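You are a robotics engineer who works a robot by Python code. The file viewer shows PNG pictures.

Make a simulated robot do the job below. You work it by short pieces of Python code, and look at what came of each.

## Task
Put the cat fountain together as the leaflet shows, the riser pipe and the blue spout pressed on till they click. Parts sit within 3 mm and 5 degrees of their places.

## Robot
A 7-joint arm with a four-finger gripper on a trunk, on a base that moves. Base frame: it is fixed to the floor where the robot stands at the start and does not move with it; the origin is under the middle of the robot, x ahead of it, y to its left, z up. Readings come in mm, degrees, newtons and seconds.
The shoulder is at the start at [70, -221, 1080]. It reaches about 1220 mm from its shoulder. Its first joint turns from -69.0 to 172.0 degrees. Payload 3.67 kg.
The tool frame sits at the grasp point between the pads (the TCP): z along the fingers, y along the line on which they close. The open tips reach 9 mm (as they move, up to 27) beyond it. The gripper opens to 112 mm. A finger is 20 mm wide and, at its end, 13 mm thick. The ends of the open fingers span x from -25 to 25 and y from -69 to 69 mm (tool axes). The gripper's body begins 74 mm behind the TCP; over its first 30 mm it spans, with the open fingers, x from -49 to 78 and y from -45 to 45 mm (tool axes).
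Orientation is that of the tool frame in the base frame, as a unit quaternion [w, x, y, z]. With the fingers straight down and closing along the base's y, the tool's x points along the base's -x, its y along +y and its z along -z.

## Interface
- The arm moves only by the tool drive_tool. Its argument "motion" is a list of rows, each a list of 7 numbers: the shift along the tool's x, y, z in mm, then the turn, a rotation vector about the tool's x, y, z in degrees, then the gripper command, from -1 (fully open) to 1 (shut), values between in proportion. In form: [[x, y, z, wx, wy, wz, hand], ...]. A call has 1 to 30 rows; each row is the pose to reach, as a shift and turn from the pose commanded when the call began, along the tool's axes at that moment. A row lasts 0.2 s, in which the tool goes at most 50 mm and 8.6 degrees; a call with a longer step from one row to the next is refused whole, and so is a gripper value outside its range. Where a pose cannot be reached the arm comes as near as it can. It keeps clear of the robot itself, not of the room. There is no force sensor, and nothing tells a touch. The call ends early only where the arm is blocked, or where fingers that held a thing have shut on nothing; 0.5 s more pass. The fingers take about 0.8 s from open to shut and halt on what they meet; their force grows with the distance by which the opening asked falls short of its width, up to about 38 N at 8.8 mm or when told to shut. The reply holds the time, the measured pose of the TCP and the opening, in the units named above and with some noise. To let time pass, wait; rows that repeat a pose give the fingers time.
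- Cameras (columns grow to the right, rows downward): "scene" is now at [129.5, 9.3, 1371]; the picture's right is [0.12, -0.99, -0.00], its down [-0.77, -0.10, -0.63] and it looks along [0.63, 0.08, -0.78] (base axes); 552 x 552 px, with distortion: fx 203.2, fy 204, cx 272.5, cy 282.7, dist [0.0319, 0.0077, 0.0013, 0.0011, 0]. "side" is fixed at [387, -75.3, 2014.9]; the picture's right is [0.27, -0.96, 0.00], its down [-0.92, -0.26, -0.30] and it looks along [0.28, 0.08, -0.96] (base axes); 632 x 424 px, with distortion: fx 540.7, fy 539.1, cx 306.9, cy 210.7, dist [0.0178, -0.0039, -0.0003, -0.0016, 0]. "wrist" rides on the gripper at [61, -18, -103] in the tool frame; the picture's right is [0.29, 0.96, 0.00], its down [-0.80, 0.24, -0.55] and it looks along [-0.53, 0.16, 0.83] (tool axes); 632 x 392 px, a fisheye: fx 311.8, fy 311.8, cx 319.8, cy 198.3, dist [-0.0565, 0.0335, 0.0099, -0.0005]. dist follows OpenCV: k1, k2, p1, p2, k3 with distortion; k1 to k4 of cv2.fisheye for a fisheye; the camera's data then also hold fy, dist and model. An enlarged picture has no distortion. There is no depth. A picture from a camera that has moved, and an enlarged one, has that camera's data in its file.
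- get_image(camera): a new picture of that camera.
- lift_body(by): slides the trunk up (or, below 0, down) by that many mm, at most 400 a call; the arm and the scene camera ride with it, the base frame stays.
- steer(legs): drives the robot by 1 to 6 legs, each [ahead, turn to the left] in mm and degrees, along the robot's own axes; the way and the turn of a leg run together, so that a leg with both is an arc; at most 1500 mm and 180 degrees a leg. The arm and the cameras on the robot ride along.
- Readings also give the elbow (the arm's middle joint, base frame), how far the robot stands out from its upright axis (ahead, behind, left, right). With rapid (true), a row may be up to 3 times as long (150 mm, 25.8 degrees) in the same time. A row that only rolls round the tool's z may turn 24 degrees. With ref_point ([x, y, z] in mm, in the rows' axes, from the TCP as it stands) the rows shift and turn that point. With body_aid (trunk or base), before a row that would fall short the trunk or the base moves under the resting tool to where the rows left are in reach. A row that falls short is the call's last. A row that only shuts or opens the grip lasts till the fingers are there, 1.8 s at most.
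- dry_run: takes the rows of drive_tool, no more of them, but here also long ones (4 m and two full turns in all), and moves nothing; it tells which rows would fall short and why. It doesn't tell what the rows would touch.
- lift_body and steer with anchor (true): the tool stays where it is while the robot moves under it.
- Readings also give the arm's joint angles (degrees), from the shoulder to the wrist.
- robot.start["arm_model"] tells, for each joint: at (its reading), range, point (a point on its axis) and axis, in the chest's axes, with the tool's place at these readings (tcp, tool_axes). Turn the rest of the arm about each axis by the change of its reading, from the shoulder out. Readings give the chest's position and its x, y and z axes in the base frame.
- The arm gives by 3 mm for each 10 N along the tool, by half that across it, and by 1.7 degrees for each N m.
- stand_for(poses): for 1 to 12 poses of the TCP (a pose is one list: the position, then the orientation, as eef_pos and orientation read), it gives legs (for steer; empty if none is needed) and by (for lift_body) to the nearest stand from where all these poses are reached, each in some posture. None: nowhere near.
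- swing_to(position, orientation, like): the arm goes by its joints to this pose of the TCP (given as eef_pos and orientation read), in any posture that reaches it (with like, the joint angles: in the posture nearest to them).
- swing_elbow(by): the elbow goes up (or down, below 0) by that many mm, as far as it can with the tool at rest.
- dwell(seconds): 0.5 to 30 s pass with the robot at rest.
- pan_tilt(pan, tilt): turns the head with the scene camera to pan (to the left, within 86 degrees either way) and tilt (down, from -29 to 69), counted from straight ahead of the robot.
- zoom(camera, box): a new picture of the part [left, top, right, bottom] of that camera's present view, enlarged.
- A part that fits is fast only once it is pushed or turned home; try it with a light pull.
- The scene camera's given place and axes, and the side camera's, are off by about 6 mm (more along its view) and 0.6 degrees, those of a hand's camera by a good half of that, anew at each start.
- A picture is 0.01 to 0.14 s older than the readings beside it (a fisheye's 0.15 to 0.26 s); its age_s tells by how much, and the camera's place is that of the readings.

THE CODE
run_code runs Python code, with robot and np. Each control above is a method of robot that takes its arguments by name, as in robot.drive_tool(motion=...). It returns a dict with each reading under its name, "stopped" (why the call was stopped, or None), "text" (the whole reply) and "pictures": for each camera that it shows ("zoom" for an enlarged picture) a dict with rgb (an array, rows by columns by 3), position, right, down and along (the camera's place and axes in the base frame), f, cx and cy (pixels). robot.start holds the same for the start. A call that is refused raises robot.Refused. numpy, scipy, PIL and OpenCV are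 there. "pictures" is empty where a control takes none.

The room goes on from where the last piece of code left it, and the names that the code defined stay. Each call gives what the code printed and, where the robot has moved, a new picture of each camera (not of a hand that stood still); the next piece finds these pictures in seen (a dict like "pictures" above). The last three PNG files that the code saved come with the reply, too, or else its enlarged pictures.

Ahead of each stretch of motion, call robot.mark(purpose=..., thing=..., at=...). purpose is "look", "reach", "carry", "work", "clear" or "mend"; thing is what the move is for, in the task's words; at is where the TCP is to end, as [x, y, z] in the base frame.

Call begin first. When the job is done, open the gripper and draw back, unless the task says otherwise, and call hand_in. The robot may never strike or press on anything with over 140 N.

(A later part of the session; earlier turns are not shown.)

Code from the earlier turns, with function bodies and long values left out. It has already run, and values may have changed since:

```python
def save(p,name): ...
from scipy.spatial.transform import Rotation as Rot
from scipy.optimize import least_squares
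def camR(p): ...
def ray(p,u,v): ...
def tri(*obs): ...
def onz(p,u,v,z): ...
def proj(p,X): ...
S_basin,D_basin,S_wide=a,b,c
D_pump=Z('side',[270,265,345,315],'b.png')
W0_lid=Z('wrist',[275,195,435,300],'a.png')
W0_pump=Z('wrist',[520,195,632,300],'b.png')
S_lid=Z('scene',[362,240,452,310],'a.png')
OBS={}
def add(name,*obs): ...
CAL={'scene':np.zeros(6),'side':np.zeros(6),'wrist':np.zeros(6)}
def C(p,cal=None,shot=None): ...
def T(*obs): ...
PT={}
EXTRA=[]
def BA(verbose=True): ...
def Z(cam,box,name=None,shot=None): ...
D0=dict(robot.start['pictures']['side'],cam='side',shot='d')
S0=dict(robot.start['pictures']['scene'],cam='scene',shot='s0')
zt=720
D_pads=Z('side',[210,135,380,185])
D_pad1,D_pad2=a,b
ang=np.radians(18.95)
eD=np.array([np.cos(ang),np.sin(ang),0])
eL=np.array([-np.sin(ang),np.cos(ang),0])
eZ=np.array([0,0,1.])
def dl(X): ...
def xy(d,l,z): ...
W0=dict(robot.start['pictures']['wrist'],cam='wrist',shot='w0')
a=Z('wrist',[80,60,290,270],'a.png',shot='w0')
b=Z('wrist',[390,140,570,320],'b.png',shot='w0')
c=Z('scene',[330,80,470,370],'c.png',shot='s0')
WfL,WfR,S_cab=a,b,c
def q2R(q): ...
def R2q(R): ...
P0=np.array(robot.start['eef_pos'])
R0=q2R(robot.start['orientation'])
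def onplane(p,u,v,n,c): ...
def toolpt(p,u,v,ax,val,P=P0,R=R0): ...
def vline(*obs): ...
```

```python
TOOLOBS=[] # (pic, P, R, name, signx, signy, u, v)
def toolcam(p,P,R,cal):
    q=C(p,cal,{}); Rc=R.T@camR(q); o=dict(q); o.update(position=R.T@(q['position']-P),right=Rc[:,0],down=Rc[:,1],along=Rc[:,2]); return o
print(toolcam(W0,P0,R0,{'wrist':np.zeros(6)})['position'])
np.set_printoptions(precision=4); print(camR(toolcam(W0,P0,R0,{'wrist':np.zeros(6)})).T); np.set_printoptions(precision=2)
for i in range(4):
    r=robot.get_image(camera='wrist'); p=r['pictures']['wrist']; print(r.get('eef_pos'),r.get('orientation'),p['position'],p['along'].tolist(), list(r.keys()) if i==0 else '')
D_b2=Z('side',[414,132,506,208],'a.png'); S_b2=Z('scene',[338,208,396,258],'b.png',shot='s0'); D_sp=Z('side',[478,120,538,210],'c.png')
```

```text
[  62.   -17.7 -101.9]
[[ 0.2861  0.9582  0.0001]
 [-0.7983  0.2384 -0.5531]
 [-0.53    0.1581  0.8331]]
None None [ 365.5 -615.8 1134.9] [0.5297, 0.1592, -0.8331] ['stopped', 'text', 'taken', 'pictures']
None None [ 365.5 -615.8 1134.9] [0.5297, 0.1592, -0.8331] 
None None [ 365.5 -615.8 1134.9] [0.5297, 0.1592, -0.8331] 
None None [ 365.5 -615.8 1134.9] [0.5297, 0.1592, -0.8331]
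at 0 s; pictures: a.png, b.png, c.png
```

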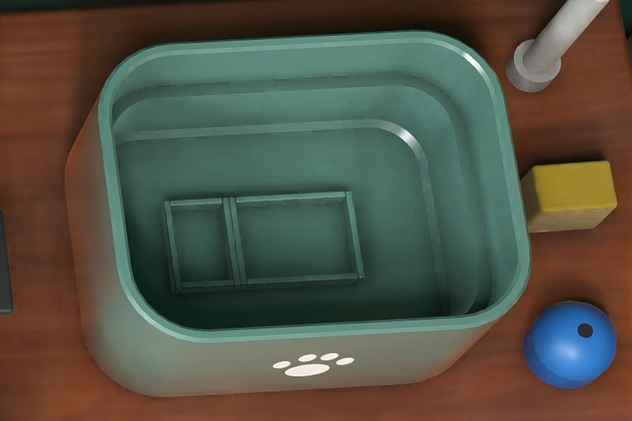

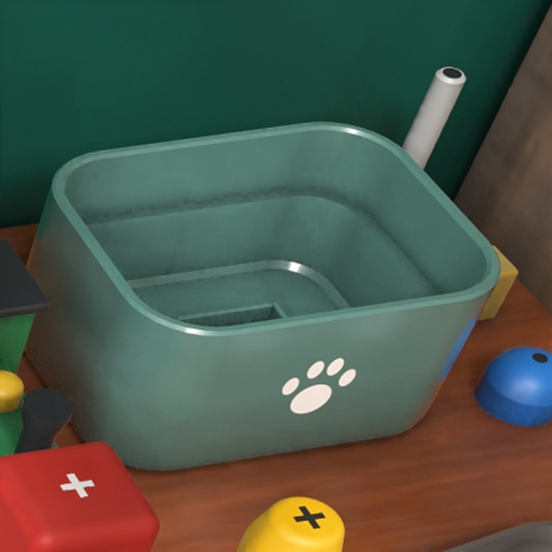

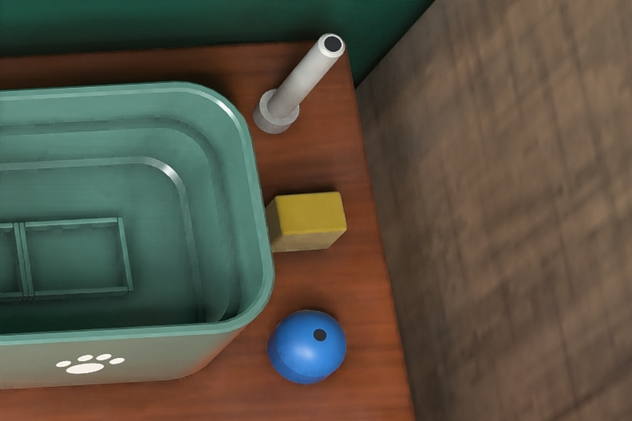

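```python
RC=np.array([[0.2879,0.9577,0.],[-0.7978,0.2398,-0.5531],[-0.5297,0.1592,0.8331]]).T; U,_,Vt=np.linalg.svd(RC); RC=U@Vt; TC=np.array([61.,-18.3,-102.7])
def toolpose(p):
    R=camR(p); U,_,Vt=np.linalg.svd(R); R=U@Vt@RC.T; return p['position']-R@TC,R
def toolcam(p,cal=None):
    P,R=toolpose(p); q=C(p,cal,{}); Rc=R.T@camR(q); o=dict(q); o.update(position=R.T@(q['position']-P),right=Rc[:,0],down=Rc[:,1],along=Rc[:,2]); return o
ex,ey,ez=np.eye(3)
def fing(pt,cal):
    L=toolcam(WfL,cal); R=toolcam(WfR,cal); m=np.array([1,-1,1]); r=[]
    for a,b,x in [((190,228),(415,302),25.5),((465,553),(325,505),28),((450,174),(183,125),24.5)]:
        r+=list(((onplane(L,*a,ex,x)*m-onplane(R,*b,ex,x))[1:])/0.8)
    a=onplane(R,183,125,ey,56); b=onplane(R,62,308,ey,56)
    r+=[(a[0]+b[0])/1.0,(a[2]-9)/1.0,(b[2]-9)/1.0]
    return np.array(r)
EXTRA.append(fing); BA(False); print(fing(PT,CAL))
for uv in [(183,125),(128,207),(338,277),(243,368),(105,245),(62,308),(213,412)]: print('R',onplane(toolcam(WfR),*uv,ey,56))
for uv in [(450,174),(447,262),(322,258),(437,321),(432,400)]: print('L',onplane(toolcam(WfL),*uv,ey,-56))
def rr_sd(P,c,yaw,a,b,r):
    t=np.radians(yaw); q=(P[:,:2]-c)@np.array([[np.cos(t),-np.sin(t)],[np.sin(t),np.cos(t)]]); q=np.abs(q)-[a-r,b-r]
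    return np.linalg.norm(np.maximum(q,0),axis=1)+np.minimum(q.max(1),0)-r
dp=[(200,40),(300,35),(400,31),(480,52),(508,115),(522,190),(531,265),(510,309),(420,331),(300,337),(210,341),(140,314),(113,250),(105,170),(98,105),(120,62)]
sp=[(110,148),(200,136),(300,123),(370,130),(420,168),(470,217),(499,265),(470,297),(350,317),(250,331),(185,334),(130,305),(85,243),(53,188),(70,161)]
def f(x):
    P=np.array([dl(onz(C(D_b2),u,v,x[6])) for u,v in dp]+[dl(onz(C(S_b2),u,v,x[6])) for u,v in sp]); return rr_sd(P,x[:2],x[2],x[3],x[4],x[5])
s=least_squares(f,[800,-600,0,70,90,30,800]); print('basin',s.x,s.fun.std()); BAS=s.x
for n in ['pipe_top','spout_hole','lid_hub','tray_hub','nozzle','label0','dot0','slot0','leafTL','leafTR','leafBL','tabR']: print(n,dl(PT[n]))
zt=PT['dot0'][2]-4
for uv in [(165,201),(351,191),(363,280),(176,292),(173,206),(222,203),(233,281),(183,285),(236,202),(345,197),(355,274),(246,280)]: print('pocket',dl(onz(C(D_b2),*uv,zt+10)))
print('pocket corner',T((D_b2,351,191),(S_b2,274,301)))
h=T((D_b2,617,201),(S_b2,517,272)); print(h)
for uv in [(534,165),(610,161),(617,201),(540,205)]: print('sponge',dl(onz(C(D_b2),*uv,h[0][2])))
for uv in [(530,232),(597,227)]: print('spongeb',dl(onz(C(D_b2),*uv,zt)))
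for uv in [(199,211),(354,128),(413,239),(257,322)]: print('pump',dl(onz(C(D_pump),*uv,PT['label0'][2])))
```

```text
cost 18.23554686239296 71
scene [-2.09  0.19 11.29 -0.02 -0.62  0.18] [2.75 2.8  2.63 0.22 0.15 0.14]
side [-0.8   1.31 -0.25 -0.3   0.12  0.14] [2.96 3.35 4.08 0.17 0.14 0.14]
wrist [-2.63  1.29 -2.97 -0.18 -0.02 -0.12] [0.42 0.67 1.46 0.18 0.13 0.09]
[-0.63  0.18  1.94 -0.02 -1.45  0.94  0.08 -0.46  0.57]
R [24.12 56.    8.54]
R [ 4.62 56.    9.18]
R [ 25.67  56.   -37.58]
R [  6.63  56.   -36.05]
R [-5.03 56.    8.77]
R [-24.04  56.     9.57]
R [ -1.84  56.   -37.27]
L [ 22.36 -56.    14.83]
L [  3.9  -56.    17.75]
L [ 23.36 -56.   -32.86]
L [ -8.07 -56.    14.34]
L [-29.13 -56.    15.51]
basin [ 802.99 -591.36    0.08   70.23   90.14   36.09  801.54] 0.6623292159457538
pipe_top [ 886.85 -728.54  808.7 ]
spout_hole [ 748.08 -722.88  743.23]
lid_hub [ 575.95 -617.94  748.82]
tray_hub [562.03 303.59 747.65]
nozzle [ 530.9  -216.31  756.37]
label0 [ 534.49 -200.51  747.99]
dot0 [593.4  361.56 724.4 ]
slot0 [ 584.08 -555.06  726.4 ]
leafTL [758.98  70.93 983.84]
leafTR [ 759.59 -348.9   983.84]
leafBL [609.78  71.75 721.92]
tabR [ 469.81 -778.73  713.28]
pocket [ 825.06 -545.22  730.4 ]
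pocket [ 825.25 -631.38  730.4 ]
pocket [ 781.7 -630.7  730.4]
pocket [ 780.62 -544.76  730.4 ]
pocket [ 822.41 -548.59  730.4 ]
pocket [ 822.64 -571.28  730.4 ]
pocket [ 784.48 -571.4   730.4 ]
pocket [ 783.81 -548.37  730.4 ]
pocket [ 822.77 -577.78  730.4 ]
pocket [ 822.46 -628.2   730.4 ]
pocket [ 784.79 -627.47  730.4 ]
pocket [ 784.64 -577.38  730.4 ]
pocket corner (array([ 984.23, -328.15,  733.57]), [0.42, 0.42])
(array([1007.12, -444.26,  744.18]), [0.39, 0.39])
sponge [ 828.1  -712.01  744.18]
sponge [ 828.14 -747.03  744.18]
sponge [ 808.54 -746.95  744.18]
sponge [ 808.53 -711.63  744.18]
spongeb [ 804.29 -714.54  720.4 ]
spongeb [ 805.04 -745.88  720.4 ]
pump [ 531.62 -177.17  747.99]
pump [ 552.47 -221.7   747.99]
pump [ 520.53 -236.29  747.99]
pump [ 500.   -191.72  747.99]
at 0 s; pictures: none, as the robot has not moved
```

```python
AM=robot.start['arm_model']; JA=np.array(AM['at']); JR=np.array(AM['range']); JP=np.array(AM['point']); JX=np.array(AM['axis']); JX/=np.linalg.norm(JX,axis=1)[:,None]
def rv(a,deg): return Rot.from_rotvec(np.array(a,float)*np.radians(deg)).as_matrix()
def FK(q,ch):
    R=rv(eZ,ch[3]); t=np.array(ch[:3],float); pts=[];axs=[]
    for i in range(7):
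        pts.append(R@JP[i]+t); axs.append(R@JX[i]); Ri=rv(JX[i],q[i]-JA[i]); t=t+R@(JP[i]-Ri@JP[i]); R=R@Ri
    return R@np.array(AM['tcp'])+t,R@np.array(AM['tool_axes']).T,np.array(pts),np.array(axs)
def ori(yaw,tilt=0,roll=0):
    # yaw: direction of tool x in the table frame; tilt>0: wrist leans toward tool +x
    x=rv(eZ,yaw)@eD; z=-eZ; R=np.array([x,np.cross(z,x),z]).T
    return R@rv(ey,-tilt)@rv(ex,roll)
def IK(P,R,ch,q0,w=0.02):
    def f(q):
        p,r,_,_=FK(q,ch); return np.r_[p-P,Rot.from_matrix(r@R.T).as_rotvec()*300,(q-q0)*w]
    s=least_squares(f,np.clip(q0,JR[:,0]+.1,JR[:,1]-.1),bounds=(JR[:,0],JR[:,1]),max_nfev=60); return s.x,np.linalg.norm(s.fun[:6])
POSES=dict(sponge=(xy(816,-730,757),ori(90)),spl=(xy(803,-560,762),ori(180)),pump=(xy(526,-207,757),ori(115)),ppl=(xy(803,-603,762),ori(270)),pipe=(xy(880,-725,800),ori(150,25)),pipl=(xy(797,-588,830),ori(150,25)),
 tray=(xy(562,304,760),ori(177)),trpl=(xy(803,-591,805),ori(180)),pad1=(xy(870,-51,757),ori(83)),pad2=(xy(865,-269,757),ori(90)),lid=(xy(576,-618,760),ori(191)),spout=(xy(748,-723,752),ori(150)))
print(ori(180,25)[:,2]@eD)
print(robot.stand_for(poses=[list(map(float,P))+R2q(R) for P,R in POSES.values()])['text'])
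r=robot.dry_run(motion=[[-300,250,0,0,0,0,0],[-560,180,200,0,0,70,0]]); print(r)
for bd,bl,h,z in [(0,0,0,1080),(120,-20,19,1230),(120,-40,5,1230),(120,0,19,1330)]:
    ch=list(xy(bd,bl,z))+[h]; print(ch); q=JA.copy()
    for n,(P,R) in POSES.items():
        q,e=IK(P,R,ch,q); pts=FK(q,ch)[2]; print(' ',n,np.round(q),round(e,1),'elbow',np.round(dl(pts[3])))
```

```text
0.4226182617406995
legs: [[0.0, -45.0], [106.1, 0.0], [0.0, 75.0]]
by: 0.0
{'stopped': None, 'text': "would fall short: row 2 (row 2: the arm would meet the robot's body; short by 141.0 mm and 29.0 degrees; another posture of the arm reaches the last pose; with body_aid the robot looks for a place from which the rows are in reach)", 'would fall short': "row 2 (row 2: the arm would meet the robot's body; short by 141.0 mm and 29.0 degrees; another posture of the arm reaches the last pose; with body_aid the robot looks for a place from which the rows are in reach)", 'pictures': {}}
[np.float64(0.0), np.float64(0.0), np.float64(1080.0), 0]
  sponge [101. -13. -55.  74. -90.  56. 172.] 148.7 elbow [ 503. -310. 1160.]
  spl [ 102.  -23.  -53.   66. -115.   67.  127.] 0.0 elbow [ 509. -222. 1161.]
  pump [ 141.  -23.   10.  127. -103.   13.  172.] 37.8 elbow [ 373. -141. 1427.]
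  ppl [ 113.   -1.  -13.   62. -164.   52.   57.] 0.0 elbow [ 461. -392. 1248.]
  pipe [ 107.   -4.  -32.   54. -133.   38.  158.] 0.0 elbow [ 477. -384. 1205.]
  pipl [ 124.  -12.  -21.   85. -130.   23.  150.] 0.0 elbow [ 444. -289. 1338.]
  tray [ 94. -23.  76.  85. -85. -75.  91.] 0.0 elbow [ 510. -160. 1101.]
  trpl [ 96.  34.  70.  64. -78. -78.   9.] 0.0 elbow [ 332. -627. 1119.]
  pad1 [ 97.  -5.  64.  61. -70. -71. 138.] 0.0 elbow [ 505. -328. 1125.]
  pad2 [ 98.  12.  63.  66. -72. -70. 120.] 0.0 elbow [ 455. -469. 1132.]
  lid [106.  58.  58.  99. -85. -70.   8.] 0.0 elbow [ 136. -730. 1142.]
  spout [ 96.  40.  62.  59. -73. -72.  26.] 0.0 elbow [ 290. -660. 1109.]
[np.float64(119.99113748140026), np.float64(20.053102650704737), np.float64(1230.0), 19]
  sponge [ 94.   7. -54.  85. -90.  53. 172.] 56.2 elbow [ 703. -330. 1249.]
  spl [100.  -7. -48.  94. -99.  49. 100.] 0.0 elbow [ 706. -206. 1295.]
  pump [117. -23.  -6. 139. -36.  28. 116.] 0.0 elbow [ 634.  -41. 1417.]
  ppl [ 100.   -2.  -47.   91. -103.   48.   10.] 0.0 elbow [ 707. -252. 1298.]
  pipe [107.  12. -39.  86. -83.  28. 103.] 0.0 elbow [ 681. -368. 1350.]
  pipl [111.  -5. -42. 110. -59.  35.  87.] 0.0 elbow [ 686. -222. 1390.]
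  tray [106. -23.  49.  99. -78. -42. 114.] 0.0 elbow [ 647.  -12. 1334.]
  trpl [118.  61.  25.  94. -77. -50.  21.] 0.0 elbow [ 439. -689. 1325.]
  pad1 [114.  -8.  13.  92. -21. -23. 129.] 0.0 elbow [ 674. -157. 1405.]
  pad2 [115.  10.   7.  97. -30. -21. 112.] 0.0 elbow [ 670. -329. 1414.]
  lid [135.  48. -22. 116. -76. -14.  14.] 0.0 elbow [ 450. -638. 1446.]
  spout [122.  54.  -1.  86. -49. -34.  24.] 0.0 elbow [ 466. -664. 1359.]
[np.float64(126.48599568101184), np.float64(1.1370561037399582), np.float64(1230.0), 5]
  sponge [ 97.  -8. -48.  83. -90.  49. 172.] 77.7 elbow [ 648. -350. 1267.]
  spl [ 101.  -21.  -42.   88. -106.   47.  110.] 0.0 elbow [ 649. -233. 1301.]
  pump [122. -23.  11. 133. -12.  14.  88.] 0.1 elbow [ 594. -170. 1454.]
  ppl [ 102.  -15.  -40.   85. -111.   46.   20.] 0.0 elbow [ 650. -282. 1307.]
  pipe [104.  -6. -37.  80. -88.  29. 115.] 0.0 elbow [ 638. -364. 1328.]
  pipl [111. -22. -37. 104. -65.  33.  98.] 0.0 elbow [ 632. -215. 1375.]
  tray [  78.  -23.   69.   90. -102.  -74.  106.] 0.0 elbow [ 630. -153. 1118.]
  trpl [ 89.  52.  68.  88. -90. -67.  23.] 0.0 elbow [ 381. -731. 1210.]
  pad1 [ 84.   7.  69.  81. -93. -68. 159.] 0.0 elbow [ 628. -425. 1161.]
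  pad2 [ 86.  26.  67.  88. -93. -65. 139.] 0.0 elbow [ 555. -576. 1181.]
  lid [  93.   73.   56.  113. -102.  -61.   18.] 0.0 elbow [ 194. -789. 1219.]
  spout [ 88.  58.  62.  82. -87. -61.  39.] 0.0 elbow [ 327. -755. 1204.]
[np.float64(113.49627928178867), np.float64(38.969149197669516), np.float64(1330.0), 19]
  sponge [ 89.  13. -46.  76. -90.  46. 172.] 58.7 elbow [ 691. -362. 1296.]
  spl [  95.    1.  -39.   86. -102.   40.  101.] 0.0 elbow [ 710. -257. 1346.]
  pump [103. -23. -12. 130. -32.  32. 113.] 0.0 elbow [ 668.  -24. 1401.]
  ppl [ 88.  -1. -51.  82. -93.  51.   9.] 0.0 elbow [ 709. -240. 1285.]
  pipe [ 97.  15. -36.  77. -77.  27. 100.] 0.0 elbow [ 686. -378. 1360.]
  pipl [100.  -2. -41. 102. -51.  37.  83.] 0.0 elbow [ 707. -226. 1394.]
  tray [ 95. -23.  43.  95. -88. -40. 118.] 0.0 elbow [ 659.    5. 1346.]
  trpl [103.  60.  33.  87. -78. -45.  18.] 0.0 elbow [ 464. -663. 1361.]
  pad1 [104.  -9.   9.  86. -21. -20. 127.] 0.0 elbow [ 697. -137. 1419.]
  pad2 [105.  11.   6.  89. -30. -18. 110.] 0.0 elbow [ 694. -313. 1426.]
  lid [118.  49. -15. 107. -81.  -7.  19.] 0.0 elbow [ 500. -620. 1457.]
  spout [104.  57.  12.  77. -49. -32.  20.] 0.0 elbow [ 483. -651. 1369.]
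at 0 s; pictures: scene, wrist, side
```

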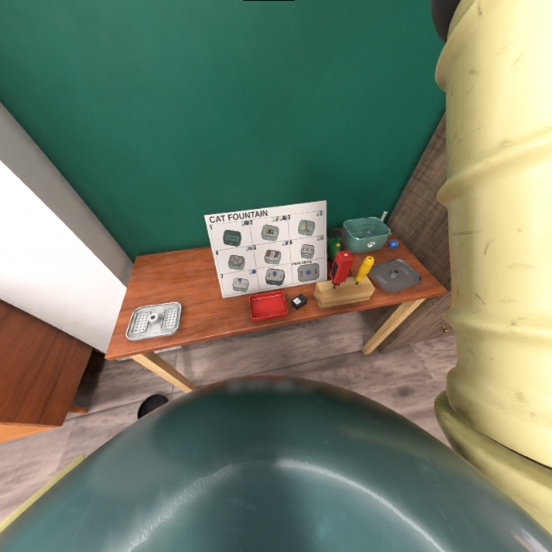

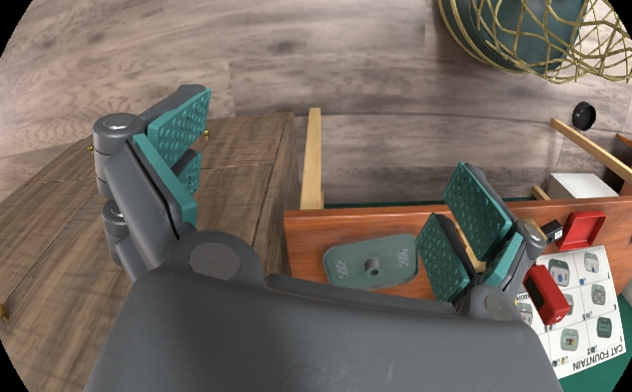

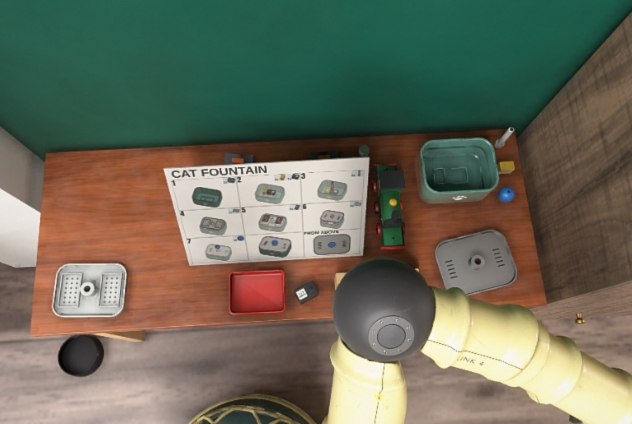

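```python
def boxd(P,lo,hi): 
    q=np.maximum(np.maximum(np.array(lo)-P,P-np.array(hi)),0); return np.linalg.norm(q,axis=1)
def envd(X):
    P=dl(X); a=np.array([610,722.]); b=np.array([761,985.]); q=P[:,[0,2]]; t=np.clip((q-a)@(b-a)/((b-a)@(b-a)),0,1)
    dleaf=np.hypot(np.linalg.norm(q-a-t[:,None]*(b-a),axis=1),np.maximum(np.maximum(P[:,1]-72,-350-P[:,1]),0))
    return dict(wall=930-P[:,0],cab=boxd(P,[470,-1500,0],[950,-808,2500]),leaf=dleaf,drv=boxd(P,[497,-435,720],[550,-303,947]))
def seg(a,b,n=15): return a+(b-a)*np.linspace(0,1,n)[:,None]
def clear(q,ch):
    P,R,pts,_=FK(q,ch); out={}
    for nm,X,r in [('up',seg(pts[1],pts[3]),65),('fore',seg(pts[3],pts[5]),55),('wrist',seg(pts[5],P-R[:,2]*100),50)]:
        for k,v in envd(X).items():
            if v.min()-r<out.get(k,(1e9,))[0]: out[k]=(round(float(v.min()-r)),nm)
    return out
def IKup(P,R,ch,q0,sw=0):
    def f(q):
        p,r,pts,_=FK(q,ch); u=pts[5]-pts[1]; u/=np.linalg.norm(u); s=np.cross(eZ,u); s/=np.linalg.norm(s); up=np.cross(u,s); e=pts[3]-pts[1]
        return np.r_[p-P,Rot.from_matrix(r@R.T).as_rotvec()*300,(np.degrees(np.arctan2(e@s,e@up))-sw)*0.1,q[4]*0.02]
    s=least_squares(f,np.clip(q0,JR[:,0]+3.1,JR[:,1]-3.1),bounds=(JR[:,0]+3,JR[:,1]-3),max_nfev=60); return s.x,np.linalg.norm(s.fun[:6])
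for bd,bl,h,z in [(119,-8,30,1280),(80,-5,30,1230),(80,0,38,1230)]:
    ch=list(xy(bd,bl,z))+[h]; print(np.round(ch)); q=np.array([115,20,0,90,0,-25,60.])
    for n,(P,R) in POSES.items():
        q,e=IKup(P,R,ch,q); pts=FK(q,ch)[2]; print(' ',n,np.round(q),round(e,1),'elbow',np.round(dl(pts[3])),{k:v for k,v in clear(q,ch).items() if v[0]<90})
```

```text
[ 115.   31. 1280.   30.]
  sponge [113.  50. -18.  75.   0. -30.  49.] 0.0 elbow [ 614. -551. 1377.] {'wall': (59, 'fore'), 'cab': (23, 'fore')}
  spl [118.  39. -18.  94.   0. -17. -31.] 0.0 elbow [ 656. -471. 1433.] {'wall': (72, 'fore')}
  pump [109.  10.  -3. 139.  -0.  30.  66.] 0.0 elbow [ 734. -204. 1413.] {'drv': (46, 'wrist')}
  ppl [ 113.   34.  -26.   91. -147.   22.   30.] 0.0 elbow [ 682. -431. 1417.] {'wall': (72, 'fore')}
  pipe [121.  50. -19.  85.   1.  -0. -13.] 0.0 elbow [ 598. -553. 1420.] {'wall': (37, 'wrist'), 'cab': (54, 'wrist')}
  pipl [128.  39. -26. 109.  -5.  16.   1.] 0.0 elbow [ 620. -480. 1498.] {}
  tray [107. -20.  37. 103. 100.  30. -57.] 0.1 elbow [ 652.   73. 1394.] {}
  trpl [ 131.   59.   -8.   95.  120.   32. -169.] 0.2 elbow [ 533. -611. 1424.] {'wall': (72, 'fore')}
  pad1 [110.   7.  10.  96. 140.  19. -36.] 0.0 elbow [ 729. -168. 1424.] {'wall': (5, 'fore'), 'leaf': (47, 'fore')}
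  pad2 [113.  25.   3.  99. 135.  17. -57.] 0.0 elbow [ 713. -337. 1430.] {'wall': (10, 'fore'), 'leaf': (42, 'fore')}
  lid [133.  53. -36. 113.   0.  -1. -61.] 0.0 elbow [ 547. -584. 1461.] {}
  spout [119.  52. -24.  85.   0. -23. -15.] 0.0 elbow [ 591. -568. 1401.] {'cab': (30, 'fore')}
[  77.   21. 1230.   30.]
  sponge [116.  48. -20.  72.   0. -35.  50.] 0.0 elbow [ 581. -534. 1350.] {'wall': (59, 'fore'), 'cab': (23, 'fore')}
  spl [121.  37. -20.  92.   0. -22. -30.] 0.0 elbow [ 614. -452. 1413.] {'wall': (72, 'fore')}
  pump [118.  10.  -5. 139.  -0.  22.  65.] 0.0 elbow [ 669. -206. 1438.] {'drv': (46, 'wrist')}
  ppl [ 117.   32.  -27.   88. -154.   27.   38.] 0.0 elbow [ 639. -417. 1396.] {'wall': (72, 'fore')}
  pipe [ 119.   38.  -29.   82. -114.   11.  114.] 0.1 elbow [ 612. -470. 1392.] {'wall': (37, 'wrist'), 'cab': (54, 'wrist')}
  pipl [ 137.   44.  -23.  107. -140.  -13.  130.] 0.1 elbow [ 530. -521. 1474.] {}
  tray [114. -20.  35. 103. -65. -27. 109.] 0.1 elbow [ 595.   72. 1402.] {}
  trpl [126.  37. -24.  92.   0. -26. -32.] 0.0 elbow [ 595. -461. 1441.] {'wall': (72, 'fore')}
  pad1 [114.  -2.   1.  93.   0. -21. 110.] 0.0 elbow [ 667.  -98. 1412.] {'wall': (5, 'fore'), 'leaf': (42, 'fore')}
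  pad2 [116.  15.  -7.  96.   0. -19.  85.] 0.0 elbow [ 674. -252. 1420.] {'wall': (10, 'fore'), 'leaf': (39, 'fore')}
  lid [137.  47. -38. 113.   0.  -7. -58.] 0.0 elbow [ 513. -552. 1454.] {}
  spout [123.  49. -26.  83.   0. -28. -13.] 0.0 elbow [ 558. -548. 1379.] {'cab': (30, 'fore')}
[  76.   26. 1230.   38.]
  sponge [124.  57. -29.  73.   0. -34.  48.] 0.0 elbow [ 593. -527. 1354.] {'wall': (59, 'fore'), 'cab': (23, 'fore')}
  spl [127.  45. -28.  94.   0. -21. -33.] 0.0 elbow [ 628. -448. 1418.] {'wall': (72, 'fore')}
  pump [118.  19. -11. 141.  -2.  24.  64.] 5.5 elbow [ 701. -210. 1426.] {'leaf': (85, 'wrist'), 'drv': (45, 'fore')}
  ppl [ 121.   41.  -34.   90. -153.   26.   34.] 0.0 elbow [ 656. -413. 1400.] {'wall': (72, 'fore')}
  pipe [ 125.   48.  -36.   84. -111.   11.  108.] 0.1 elbow [ 623. -469. 1397.] {'wall': (37, 'wrist'), 'cab': (54, 'wrist')}
  pipl [ 148.   51.  -36.  109. -144.  -13.  130.] 0.1 elbow [ 533. -522. 1475.] {}
  tray [119. -20.  27. 108. -56. -17. 106.] 0.0 elbow [ 570.  140. 1434.] {}
  trpl [132.  45. -33.  93.   0. -25. -35.] 0.0 elbow [ 608. -456. 1446.] {'wall': (72, 'fore')}
  pad1 [116.   7.  -3.  98.   0. -18. 109.] 0.0 elbow [ 692.  -88. 1424.] {'wall': (5, 'fore'), 'leaf': (45, 'fore')}
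  pad2 [119.  23. -12. 100.   0. -16.  83.] 0.0 elbow [ 696. -247. 1429.] {'wall': (10, 'fore'), 'leaf': (40, 'fore')}
  lid [148.  55. -53. 113.   0.  -6. -61.] 0.0 elbow [ 518. -549. 1454.] {}
  spout [131.  57. -37.  83.   0. -28. -15.] 0.0 elbow [ 569. -541. 1382.] {'cab': (30, 'fore')}
at 0 s; pictures: none, as the robot has not moved
```

```python
LAST={}
def st(r):
    LAST.update({k:v for k,v in r.items() if k!='pictures'})
    print('stop:',r['stopped'],'| tcp dl',np.round(dl(r['eef_pos']),1),'w',r['gripper_width'],'q',np.round(r['joint angles']),'elbow',np.round(dl(r['elbow'])),'t',r['clock'])
def chest():
    a=LAST['chest axes'][0]; return list(LAST['chest position'])+[np.degrees(np.arctan2(a[1],a[0]))]
def L(x): return [float(v) for v in x]
robot.mark(purpose='reach',thing='yellow sponge',at=L(xy(816,-730,757)))
r=robot.steer(legs=[[82,32]]); st(r)
r=robot.lift_body(by=150,anchor=True); st(r)
r=robot.pan_tilt(pan=-38,tilt=48); st(r); print(r['text'])
```

```text
stop: None | tcp dl [ 627.4 -493.3 1032.1] w 112.2 q [ 129.  -13.  -79.  122. -123.   70.   80.] elbow [ 578.  -36. 1396.] t 2.4
stop: None | tcp dl [ 627.2 -493.9 1032.1] w 112.2 q [ 122.   -8.  -68.  126. -108.   59.   73.] elbow [ 626.  -72. 1490.] t 5.1
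stop: None | tcp dl [ 627.4 -493.9 1032.6] w 112.2 q [ 122.   -8.  -68.  126. -109.   59.   73.] elbow [ 626.  -72. 1490.] t 6.7
clock: 6.7
eef_pos: [753.8, -263.4, 1032.6]
orientation: [0.0, -0.272, 0.962, 0.0]
gripper_width: 112.2
joint angles: [121.8, -7.6, -68.3, 126.3, -108.6, 59.3, 72.6]
elbow: [615.0, 135.2, 1490.3]
trunk travel left (down, up): [-678.0, 162.0]
robot x, y, heading: [78.1, 20.4, 31.6]
stands out: [609.0, 280.0, 300.0, 675.0]
chest position: [77.7, 21.1, 1227.4]
chest axes: [[0.8521, 0.5235, -0.0002], [-0.5235, 0.8521, 0.0004], [0.0004, -0.0003, 1.0]]
head pan, tilt: [-37.9, 48.1]
at 7 s; pictures: scene, wrist, side
```

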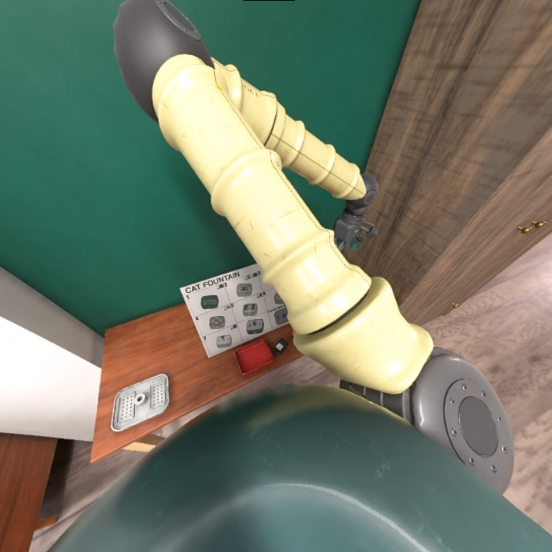

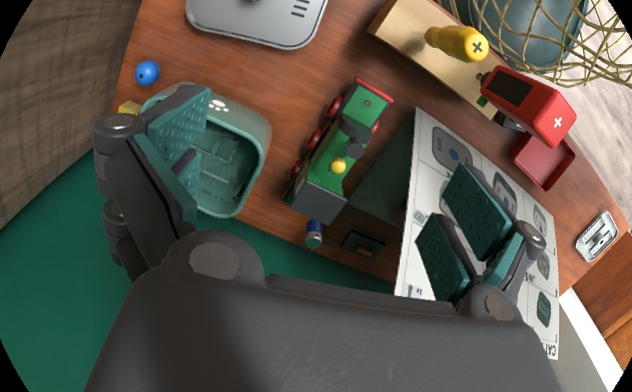

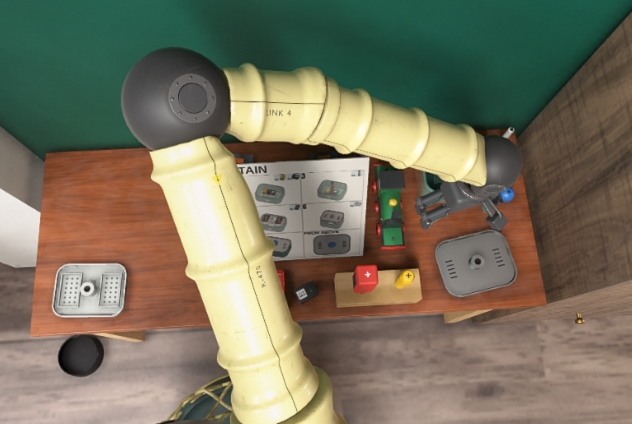

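```python
D_hand=Z('side',[405,120,535,245],'a.png'); S1_hand=Z('scene',[318,165,400,260],'b.png',shot='s1'); W1_pad=Z('wrist',[280,170,420,295],'c.png',shot='w1')
W1=dict(seen['wrist'],cam='wrist',shot='w1'); S1=dict(seen['scene'],cam='scene',shot='s1'); P1,R1=toolpose(W1); print(P1,R2q(R1))
```

```text
[ 754.17 -264.56 1030.79] [3.0288596939221983e-05, -0.2713551688770912, 0.962479269223729, -0.00016649577490932048]
at 7 s; pictures: a.png, b.png, c.png
```

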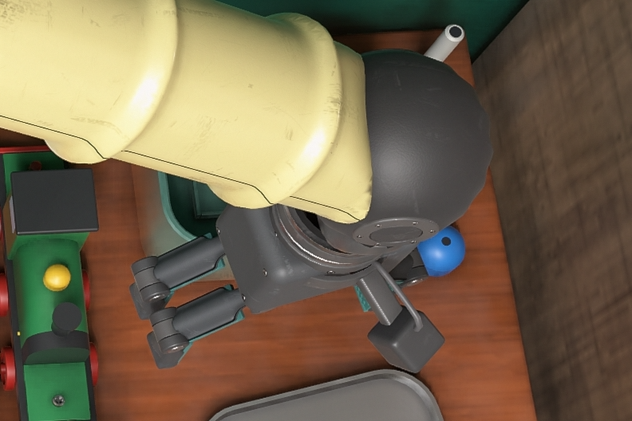

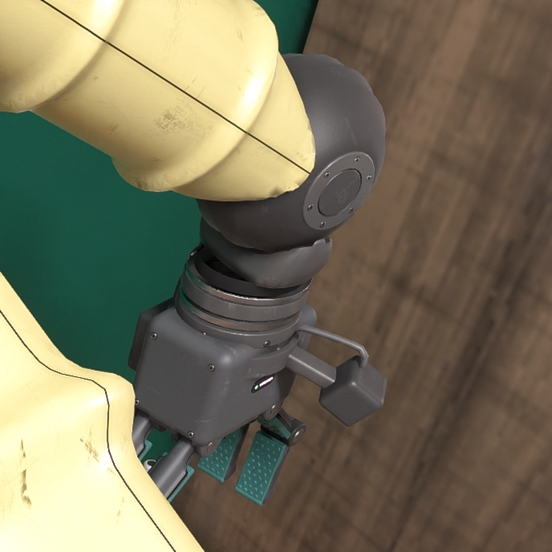

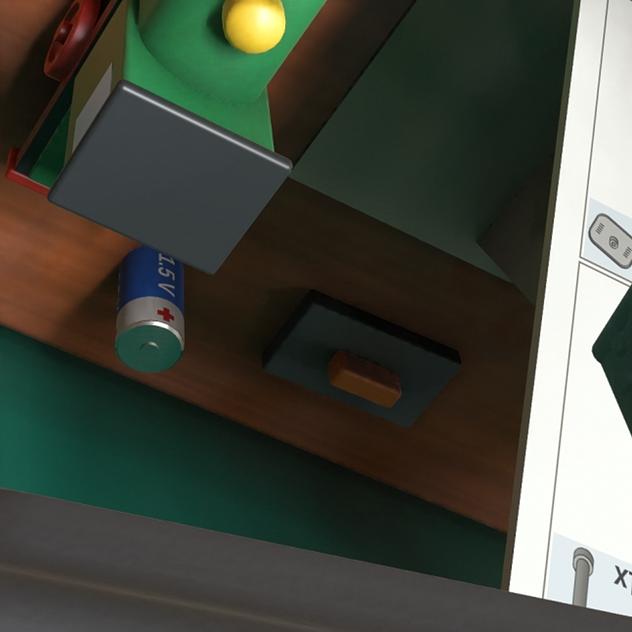

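```python
W1_b=Z('wrist',[115,50,285,220],'a.png',shot='w1'); W1_t=Z('wrist',[280,0,500,130],'b.png',shot='w1'); D_t=Z('side',[325,140,530,315],'c.png')
```

```text
at 7 s; pictures: a.png, b.png, c.png
```

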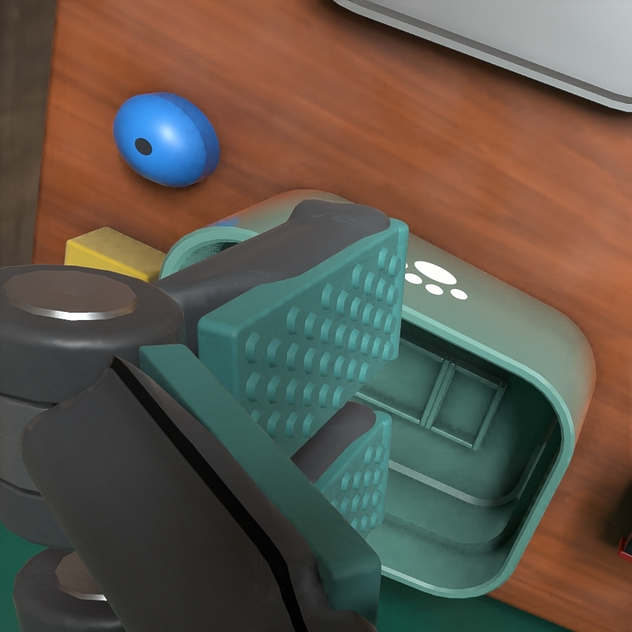

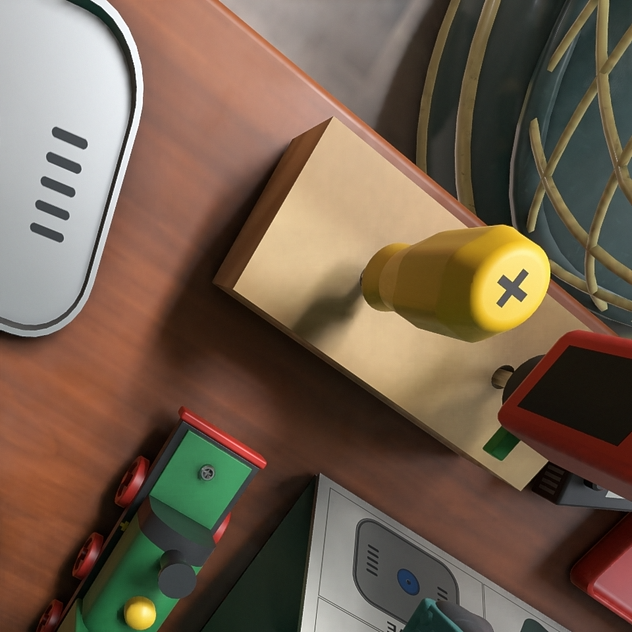

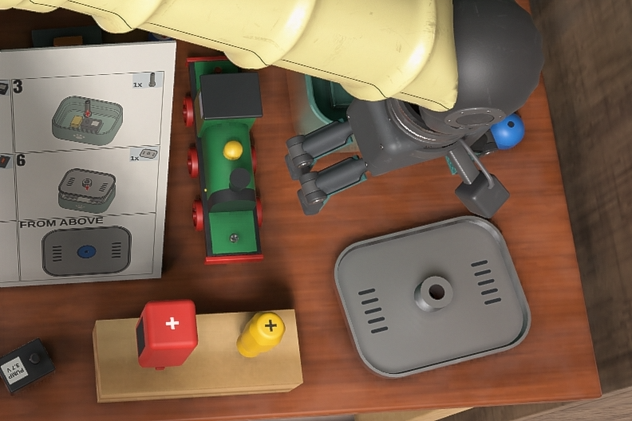

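```python
for i in range(3):
    p=robot.get_image(camera='wrist')['pictures']['wrist']; print(p['position'],toolpose(p)[0])
print(W1['position'],W1_pad['position'],W1_b['position'])
print(q2R(LAST['orientation']).T@(W1['position']-LAST['eef_pos']))
add('spout_hole',(W1_b,143.3,147)); add('paw',(W1_b,436,272.5))
add('slot0',(W1_t,47,233)); add('slot1',(W1_t,70,138.5))
add('yel',(W1_t,512.5,287.5),(D_t,270.5,325.5),(S_lid,52,168))
add('whistle',(W1_t,207,471.5),(D_t,234,238))
add('red',(D_t,172.5,323.5),(S_wide,247,201),(W0_pump,202,496))
add('batt',(W1_pad,149.5,347),(D_pad2,507,126))
add('pkFL',(W1_b,482,450),(D_b2,165,201))
add('spFR',(W1_b,66,241),(D_b2,617,201),(S_b2,517,272))
add('pad2BR',(W1_pad,262,365),(D_pad2,298,137)); add('pad2BL',(W1_pad,411,427),(D_pad2,72,152))
D_pad2['sig']=2
add('leafBR',(W1_t,319,474))
BA()
```

```text
[ 711.7 -312.  1133.5] [ 754.17 -264.56 1030.79]
[ 711.7 -312.  1133.5] [ 754.17 -264.56 1030.79]
[ 711.7 -312.  1133.5] [ 754.17 -264.56 1030.79]
[ 711.7 -312.  1133.5] [ 711.7 -312.  1133.5] [ 711.7 -312.  1133.5]
[  61.32  -19.36 -100.9 ]
cost 32.50045482704005 95
scene [-1.78  0.56 13.21 -0.11 -0.51  0.21] [2.03 2.12 2.15 0.17 0.13 0.12]
side [-1.35  0.79  3.24 -0.41  0.22  0.21] [2.35 2.85 2.8  0.14 0.12 0.1 ]
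wrist [-2.65  1.63 -3.26 -0.02 -0.03 -0.13] [0.38 0.6  1.37 0.13 0.11 0.08]
s0 [ 0.27  0.2  -0.2   0.02  0.01  0.01]
d [-0.  0. -0. -0.  0. -0.]
w1 [ 0.03  0.05  0.34  0.03 -0.01  0.07]
w0 [-0.09 -0.12 -0.2   0.06  0.07 -0.05]
pipe_top [1073.  -402.8  807.1] [2.1 1.6 2.4] [0.1, 0.1]
spout_hole [ 940.3 -442.5  741.9] [1.8 1.5 2.4] [0.6, 0.7, 0.4]
paw [ 883.5 -323.5  753. ] [1.5 1.3 2.1] [0.2, 0.6, 0.3]
lid_hub [ 743.6 -398.7  747.8] [1.3 1.2 1.8] [0.3, 0.2, 0.5]
slot0 [ 731.2 -336.7  725.3] [1.3 1.2 1.7] [0.7, 0.3, 0.2, 0.6]
slot1 [ 696.3 -356.5  725.3] [1.2 1.2 1.7] [0.9, 1.1, 0.8, 0.9]
slot2 [ 790.7 -440.9  725.2] [1.4 1.2 1.7] [0.5, 0.6, 0.6]
slot3 [ 755.9 -460.8  725.3] [1.4 1.2 1.7] [0.5, 0.5, 0.4]
leafTL [694.6 311.3 981.7] [1.6 2.4 1.7] [0.9, 0.4, 0.9]
leafBL [552.8 263.6 720.7] [1.5 2.4 1.9] [0.9, 0.7, 0.2]
leafTR [830.7 -85.  981.7] [1.5 1.5 1.7] [0.1, 0.1]
leafBR [ 690.6 -134.1  720.7] [1.3 1.5 1.9] [1.5, 0.7, 1.2]
leafblue [635.8 152.  794.4] [1.4 2.  1.9] [0.5, 0.1, 0.3]
label0 [569.7 -17.8 747. ] [1.2 1.6 1.8] [0.9, 1.1]
label1 [555.4 -31.4 747. ] [1.2 1.5 1.8] [0.5, 0.6]
label2 [541.7 -17.3 747.1] [1.2 1.6 1.8] [0.8, 0.9]
label3 [555.9  -3.4 747. ] [1.2 1.6 1.8] [0.2, 0.2]
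nozzle [571.4 -33.8 755.4] [1.2 1.5 1.9] [0.4, 0.5]
tray_hub [433.1 467.1 746.3] [1.8 3.1 2.5] [0.2, 0.1]
dot0 [444.  531.8 723.2] [1.9 3.2 2. ] [0.5, 0.3]
dot1 [450.6 508.7 723.2] [1.8 3.1 2. ] [0.3, 0.2]
dot2 [390.1 516.3 723.2] [1.9 3.2 2. ] [0.4, 0.3]
dot3 [396.7 493.5 723.2] [1.8 3.1 2. ] [0.2, 0.2]
dot4 [469.9 441.7 723.2] [1.7 2.9 2. ] [0.5, 0.4]
dot5 [476.4 418.8 723.2] [1.7 2.8 2. ] [0.3, 0.2]
dot6 [416.  425.8 723.2] [1.7 2.8 2. ] [0.3, 0.3]
dot7 [422.9 403.1 723.2] [1.7 2.8 2. ] [0.2, 0.1]
tabR [ 695.3 -585.   712.6] [1.5 1.2 1.9] [0.3, 0.4, 0.1]
yel [ 630.  -225.7  911.5] [1.  1.1 1.4] [0.3, 0.6, 0.2]
whistle [ 740.3 -192.6  755.5] [1.3 1.5 3. ] [0.1, 0.1]
red [ 602.3 -142.2  942.4] [1.  1.3 1.5] [0.5, 0.5, 0.1]
batt [944.1 -69.9 762.6] [1.6 1.7 2.1] [0.1, 0.4]
pkFL [ 951.9 -248.5  734.4] [1.9 1.5 2.9] [2.7, 2.3]
spFR [1004.9 -446.3  742.7] [2.  1.5 2.4] [1.3, 1.6, 0.1]
pad2BR [939.5  -5.  723.1] [1.7 1.9 2.2] [0.2, 0.5]
pad2BL [912.8  64.3 725.7] [1.7 2.  2.2] [0.4, 1.2]
at 7 s; pictures: none, as the robot has not moved
```

```python
del OBS['pkFL']; del PT['pkFL']
ch=chest(); qn=np.array(LAST['joint angles']); print(FK(qn,ch)[0],LAST['eef_pos'])
Pv,Rv=xy(770,-660,930),ori(100)
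for sw in (0,15):
    q,e=IKup(Pv,Rv,ch,np.array([115,40,-20,90,0,-25,40.]),sw); print(sw,np.round(q),e)
    for t in np.linspace(0,1,9):
        qq=qn+(q-qn)*t; P,R,pts,_=FK(qq,ch); print('  ',np.round(dl(P)),np.round(dl(R[:,2]),2),np.round(dl(pts[3])),{k:v for k,v in clear(qq,ch).items() if v[0]<120})
```

```text
[ 752.86 -263.5  1033.81] [753.8, -263.4, 1032.6]
0 [142.  37. -38.  94.   0. -35.  42.] 5.121270500203759e-07
   [ 626. -494. 1034.] [-0. -0. -1.] [ 627.  -73. 1490.] {}
   [ 689. -553. 1023.] [ 0.2  -0.14 -0.97] [ 628. -124. 1508.] {}
   [ 735. -612. 1021.] [ 0.33 -0.29 -0.9 ] [ 625. -176. 1523.] {}
   [ 760. -666. 1020.] [ 0.37 -0.43 -0.83] [ 617. -228. 1535.] {}
   [ 767. -708. 1012.] [ 0.32 -0.53 -0.79] [ 606. -279. 1542.] {'cab': (103, 'wrist')}
   [ 761. -732.  994.] [ 0.21 -0.55 -0.81] [ 591. -330. 1545.] {'cab': (81, 'wrist')}
   [ 754. -731.  968.] [ 0.09 -0.47 -0.88] [ 574. -379. 1543.] {'cab': (74, 'wrist')}
   [ 754. -706.  943.] [ 0.01 -0.28 -0.96] [ 554. -427. 1537.] {'cab': (81, 'wrist')}
   [ 770. -660.  930.] [-0. -0. -1.] [ 532. -472. 1525.] {'wall': (105, 'fore'), 'cab': (93, 'fore')}
15 [135.  30. -43.  94.  23. -37.  24.] 0.003094979360646485
   [ 626. -494. 1034.] [-0. -0. -1.] [ 627.  -73. 1490.] {}
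   [ 696. -557. 1027.] [ 0.23 -0.17 -0.96] [ 631. -116. 1502.] {}
   [ 744. -621. 1032.] [ 0.36 -0.35 -0.86] [ 632. -158. 1511.] {}
   [ 765. -680. 1037.] [ 0.37 -0.52 -0.77] [ 629. -201. 1518.] {}
   [ 764. -724. 1032.] [ 0.28 -0.63 -0.73] [ 624. -244. 1523.] {'cab': (96, 'wrist')}
   [ 750. -747. 1012.] [ 0.14 -0.64 -0.75] [ 617. -286. 1525.] {'cab': (75, 'wrist')}
   [ 738. -742.  981.] [ 0.   -0.53 -0.85] [ 607. -328. 1525.] {'cab': (70, 'wrist')}
   [ 742. -710.  948.] [-0.05 -0.31 -0.95] [ 595. -369. 1522.] {'cab': (79, 'wrist')}
   [ 770. -660.  930.] [-0. -0. -1.] [ 581. -409. 1516.] {'wall': (105, 'fore'), 'cab': (93, 'fore')}
at 7 s; pictures: none, as the robot has not moved
```

```python
def tipz(w): return -74+np.sqrt(58.8**2-(w/2+14.5-27.4)**2)+42.6
def grip_pts(w):
    t=tipz(w); o=[]
    for sx in (-1,1):
        for sy in (-1,1):
            o+=[[25*sx,sy*(w/2+13),t],[25*sx,sy*w/2,t],[26*sx,sy*(w/2+25),t-43],[42*sx,45*sy,-74],[42*sx,45*sy,-130]]
    o+=[[-49,0,-90],[80,-18,-100],[85,-35,-115],[90,-10,-115]]
    return np.array(o)
def gclear(P,R,w): return {k:round(float(v.min())) for k,v in envd(grip_pts(w)@R.T+P).items()}
Pv,Rv=xy(745,-590,960),ori(115)
q,e=IKup(Pv,Rv,ch,np.array([115,40,-20,90,0,-25,40.]),-3); print(np.round(q),e)
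for t in np.linspace(0,1,9):
    qq=qn+(q-qn)*t; P,R,pts,_=FK(qq,ch); print('  ',np.round(dl(P)),gclear(P,R,112))
print([ (w,round(tipz(w),1)) for w in (0,10,20,30,36,50,60,112)])
```

```text
[148.  33. -37. 104.  -5. -31.  34.] 0.0007440819111684846
   [ 626. -494. 1034.] {'wall': 253, 'cab': 230, 'leaf': 147, 'drv': 87}
   [ 680. -544. 1025.] {'wall': 214, 'cab': 185, 'leaf': 141, 'drv': 121}
   [ 720. -593. 1024.] {'wall': 183, 'cab': 144, 'leaf': 166, 'drv': 172}
   [ 741. -637. 1024.] {'wall': 148, 'cab': 103, 'leaf': 204, 'drv': 216}
   [ 747. -669. 1019.] {'wall': 131, 'cab': 70, 'leaf': 230, 'drv': 224}
   [ 742. -684. 1005.] {'wall': 126, 'cab': 57, 'leaf': 243, 'drv': 216}
   [ 734. -676.  985.] {'wall': 122, 'cab': 68, 'leaf': 235, 'drv': 205}
   [ 734. -644.  966.] {'wall': 115, 'cab': 106, 'leaf': 220, 'drv': 199}
   [ 745. -590.  960.] {'wall': 101, 'cab': 160, 'leaf': 188, 'drv': 202}
[(0, np.float64(26.0)), (10, np.float64(26.9)), (20, np.float64(27.3)), (30, np.float64(27.4)), (36, np.float64(27.2)), (50, np.float64(26.1)), (60, np.float64(24.9)), (112, np.float64(8.6))]
at 7 s; pictures: none, as the robot has not moved
```

```python
r=robot.swing_to(position=L(Pv),orientation=R2q(Rv),like=L(q)); st(r)
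CMD=[Pv.copy(),Rv.copy(),-1.0]
NS=[1]; LOG=[]
def snap():
    NS[0]+=1; p=robot.get_image(camera='wrist')['pictures']['wrist']; p['cam']='wrist'; p['shot']='w%d'%NS[0]
    P,R=toolpose(p); Pe=np.array(LAST['eef_pos']); Re=q2R(LAST['orientation']); LOG.append((CMD[0].copy(),CMD[1].copy(),P,R,Pe,Re))
    print(p['shot'],'cmd',np.round(dl(CMD[0]),1),'cam-cmd',np.round(dl(P-CMD[0]),1),np.round(dl(np.degrees(Rot.from_matrix(R@CMD[1].T).as_rotvec())),2),'eef-cmd',np.round(dl(Pe-CMD[0]),1),np.round(dl(np.degrees(Rot.from_matrix(Re@CMD[1].T).as_rotvec())),2)); return p
def WZ(box,name=None): return Z('wrist',box,name,'w%d'%NS[0])
def ZAt(base,X,half,name=None):
    u,v=proj(C(base),X)[0]; H,W=base['rgb'].shape[:2]
    return Z(base['cam'],[max(0,u-half),max(0,v-half),min(W,u+half),min(H,v+half)],name,base['shot'])
W2=snap()
```

```text
stop: None | tcp dl [ 743.9 -590.2  960.7] w 112.2 q [148.  32. -38. 104.  -3. -31.  33.] elbow [ 509. -437. 1575.] t 11.3
w2 cmd [ 745. -590.  960.] cam-cmd [-0.5  0.1 -0.8] [ 0.16 -0.01 -0.21] eef-cmd [-1.1 -0.2  0.7] [ 0.25 -0.07 -0.26]
at 11 s; pictures: scene, wrist, side
```

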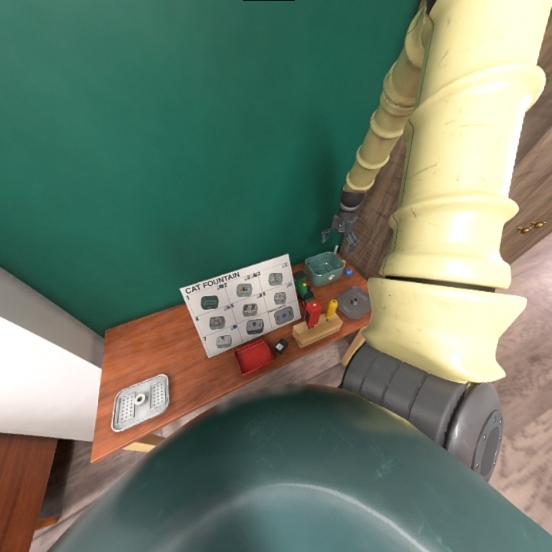

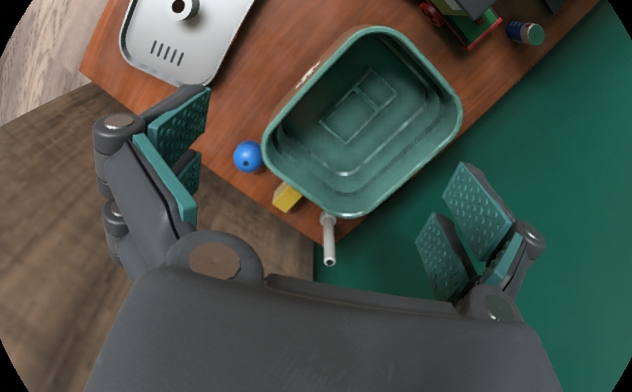

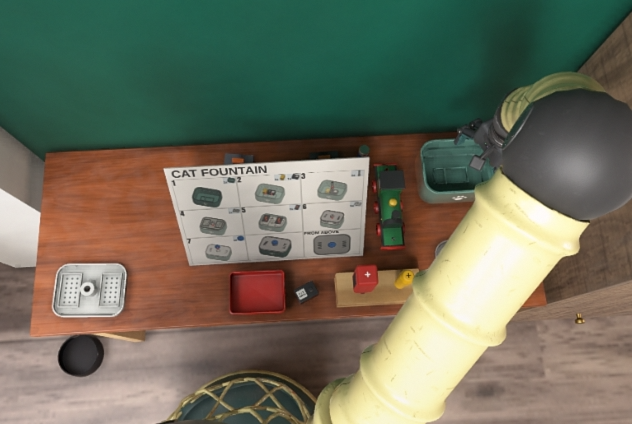

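```python
W2_b=WZ([255,15,470,230],'a.png'); W2_s=WZ([222,135,362,275],'b.png'); W2_p=WZ([310,58,406,154],'c.png'); W2_l=WZ([110,0,230,100]); W2_bt=WZ([495,5,560,65])
```

```text
at 11 s; pictures: a.png, b.png, c.png
```

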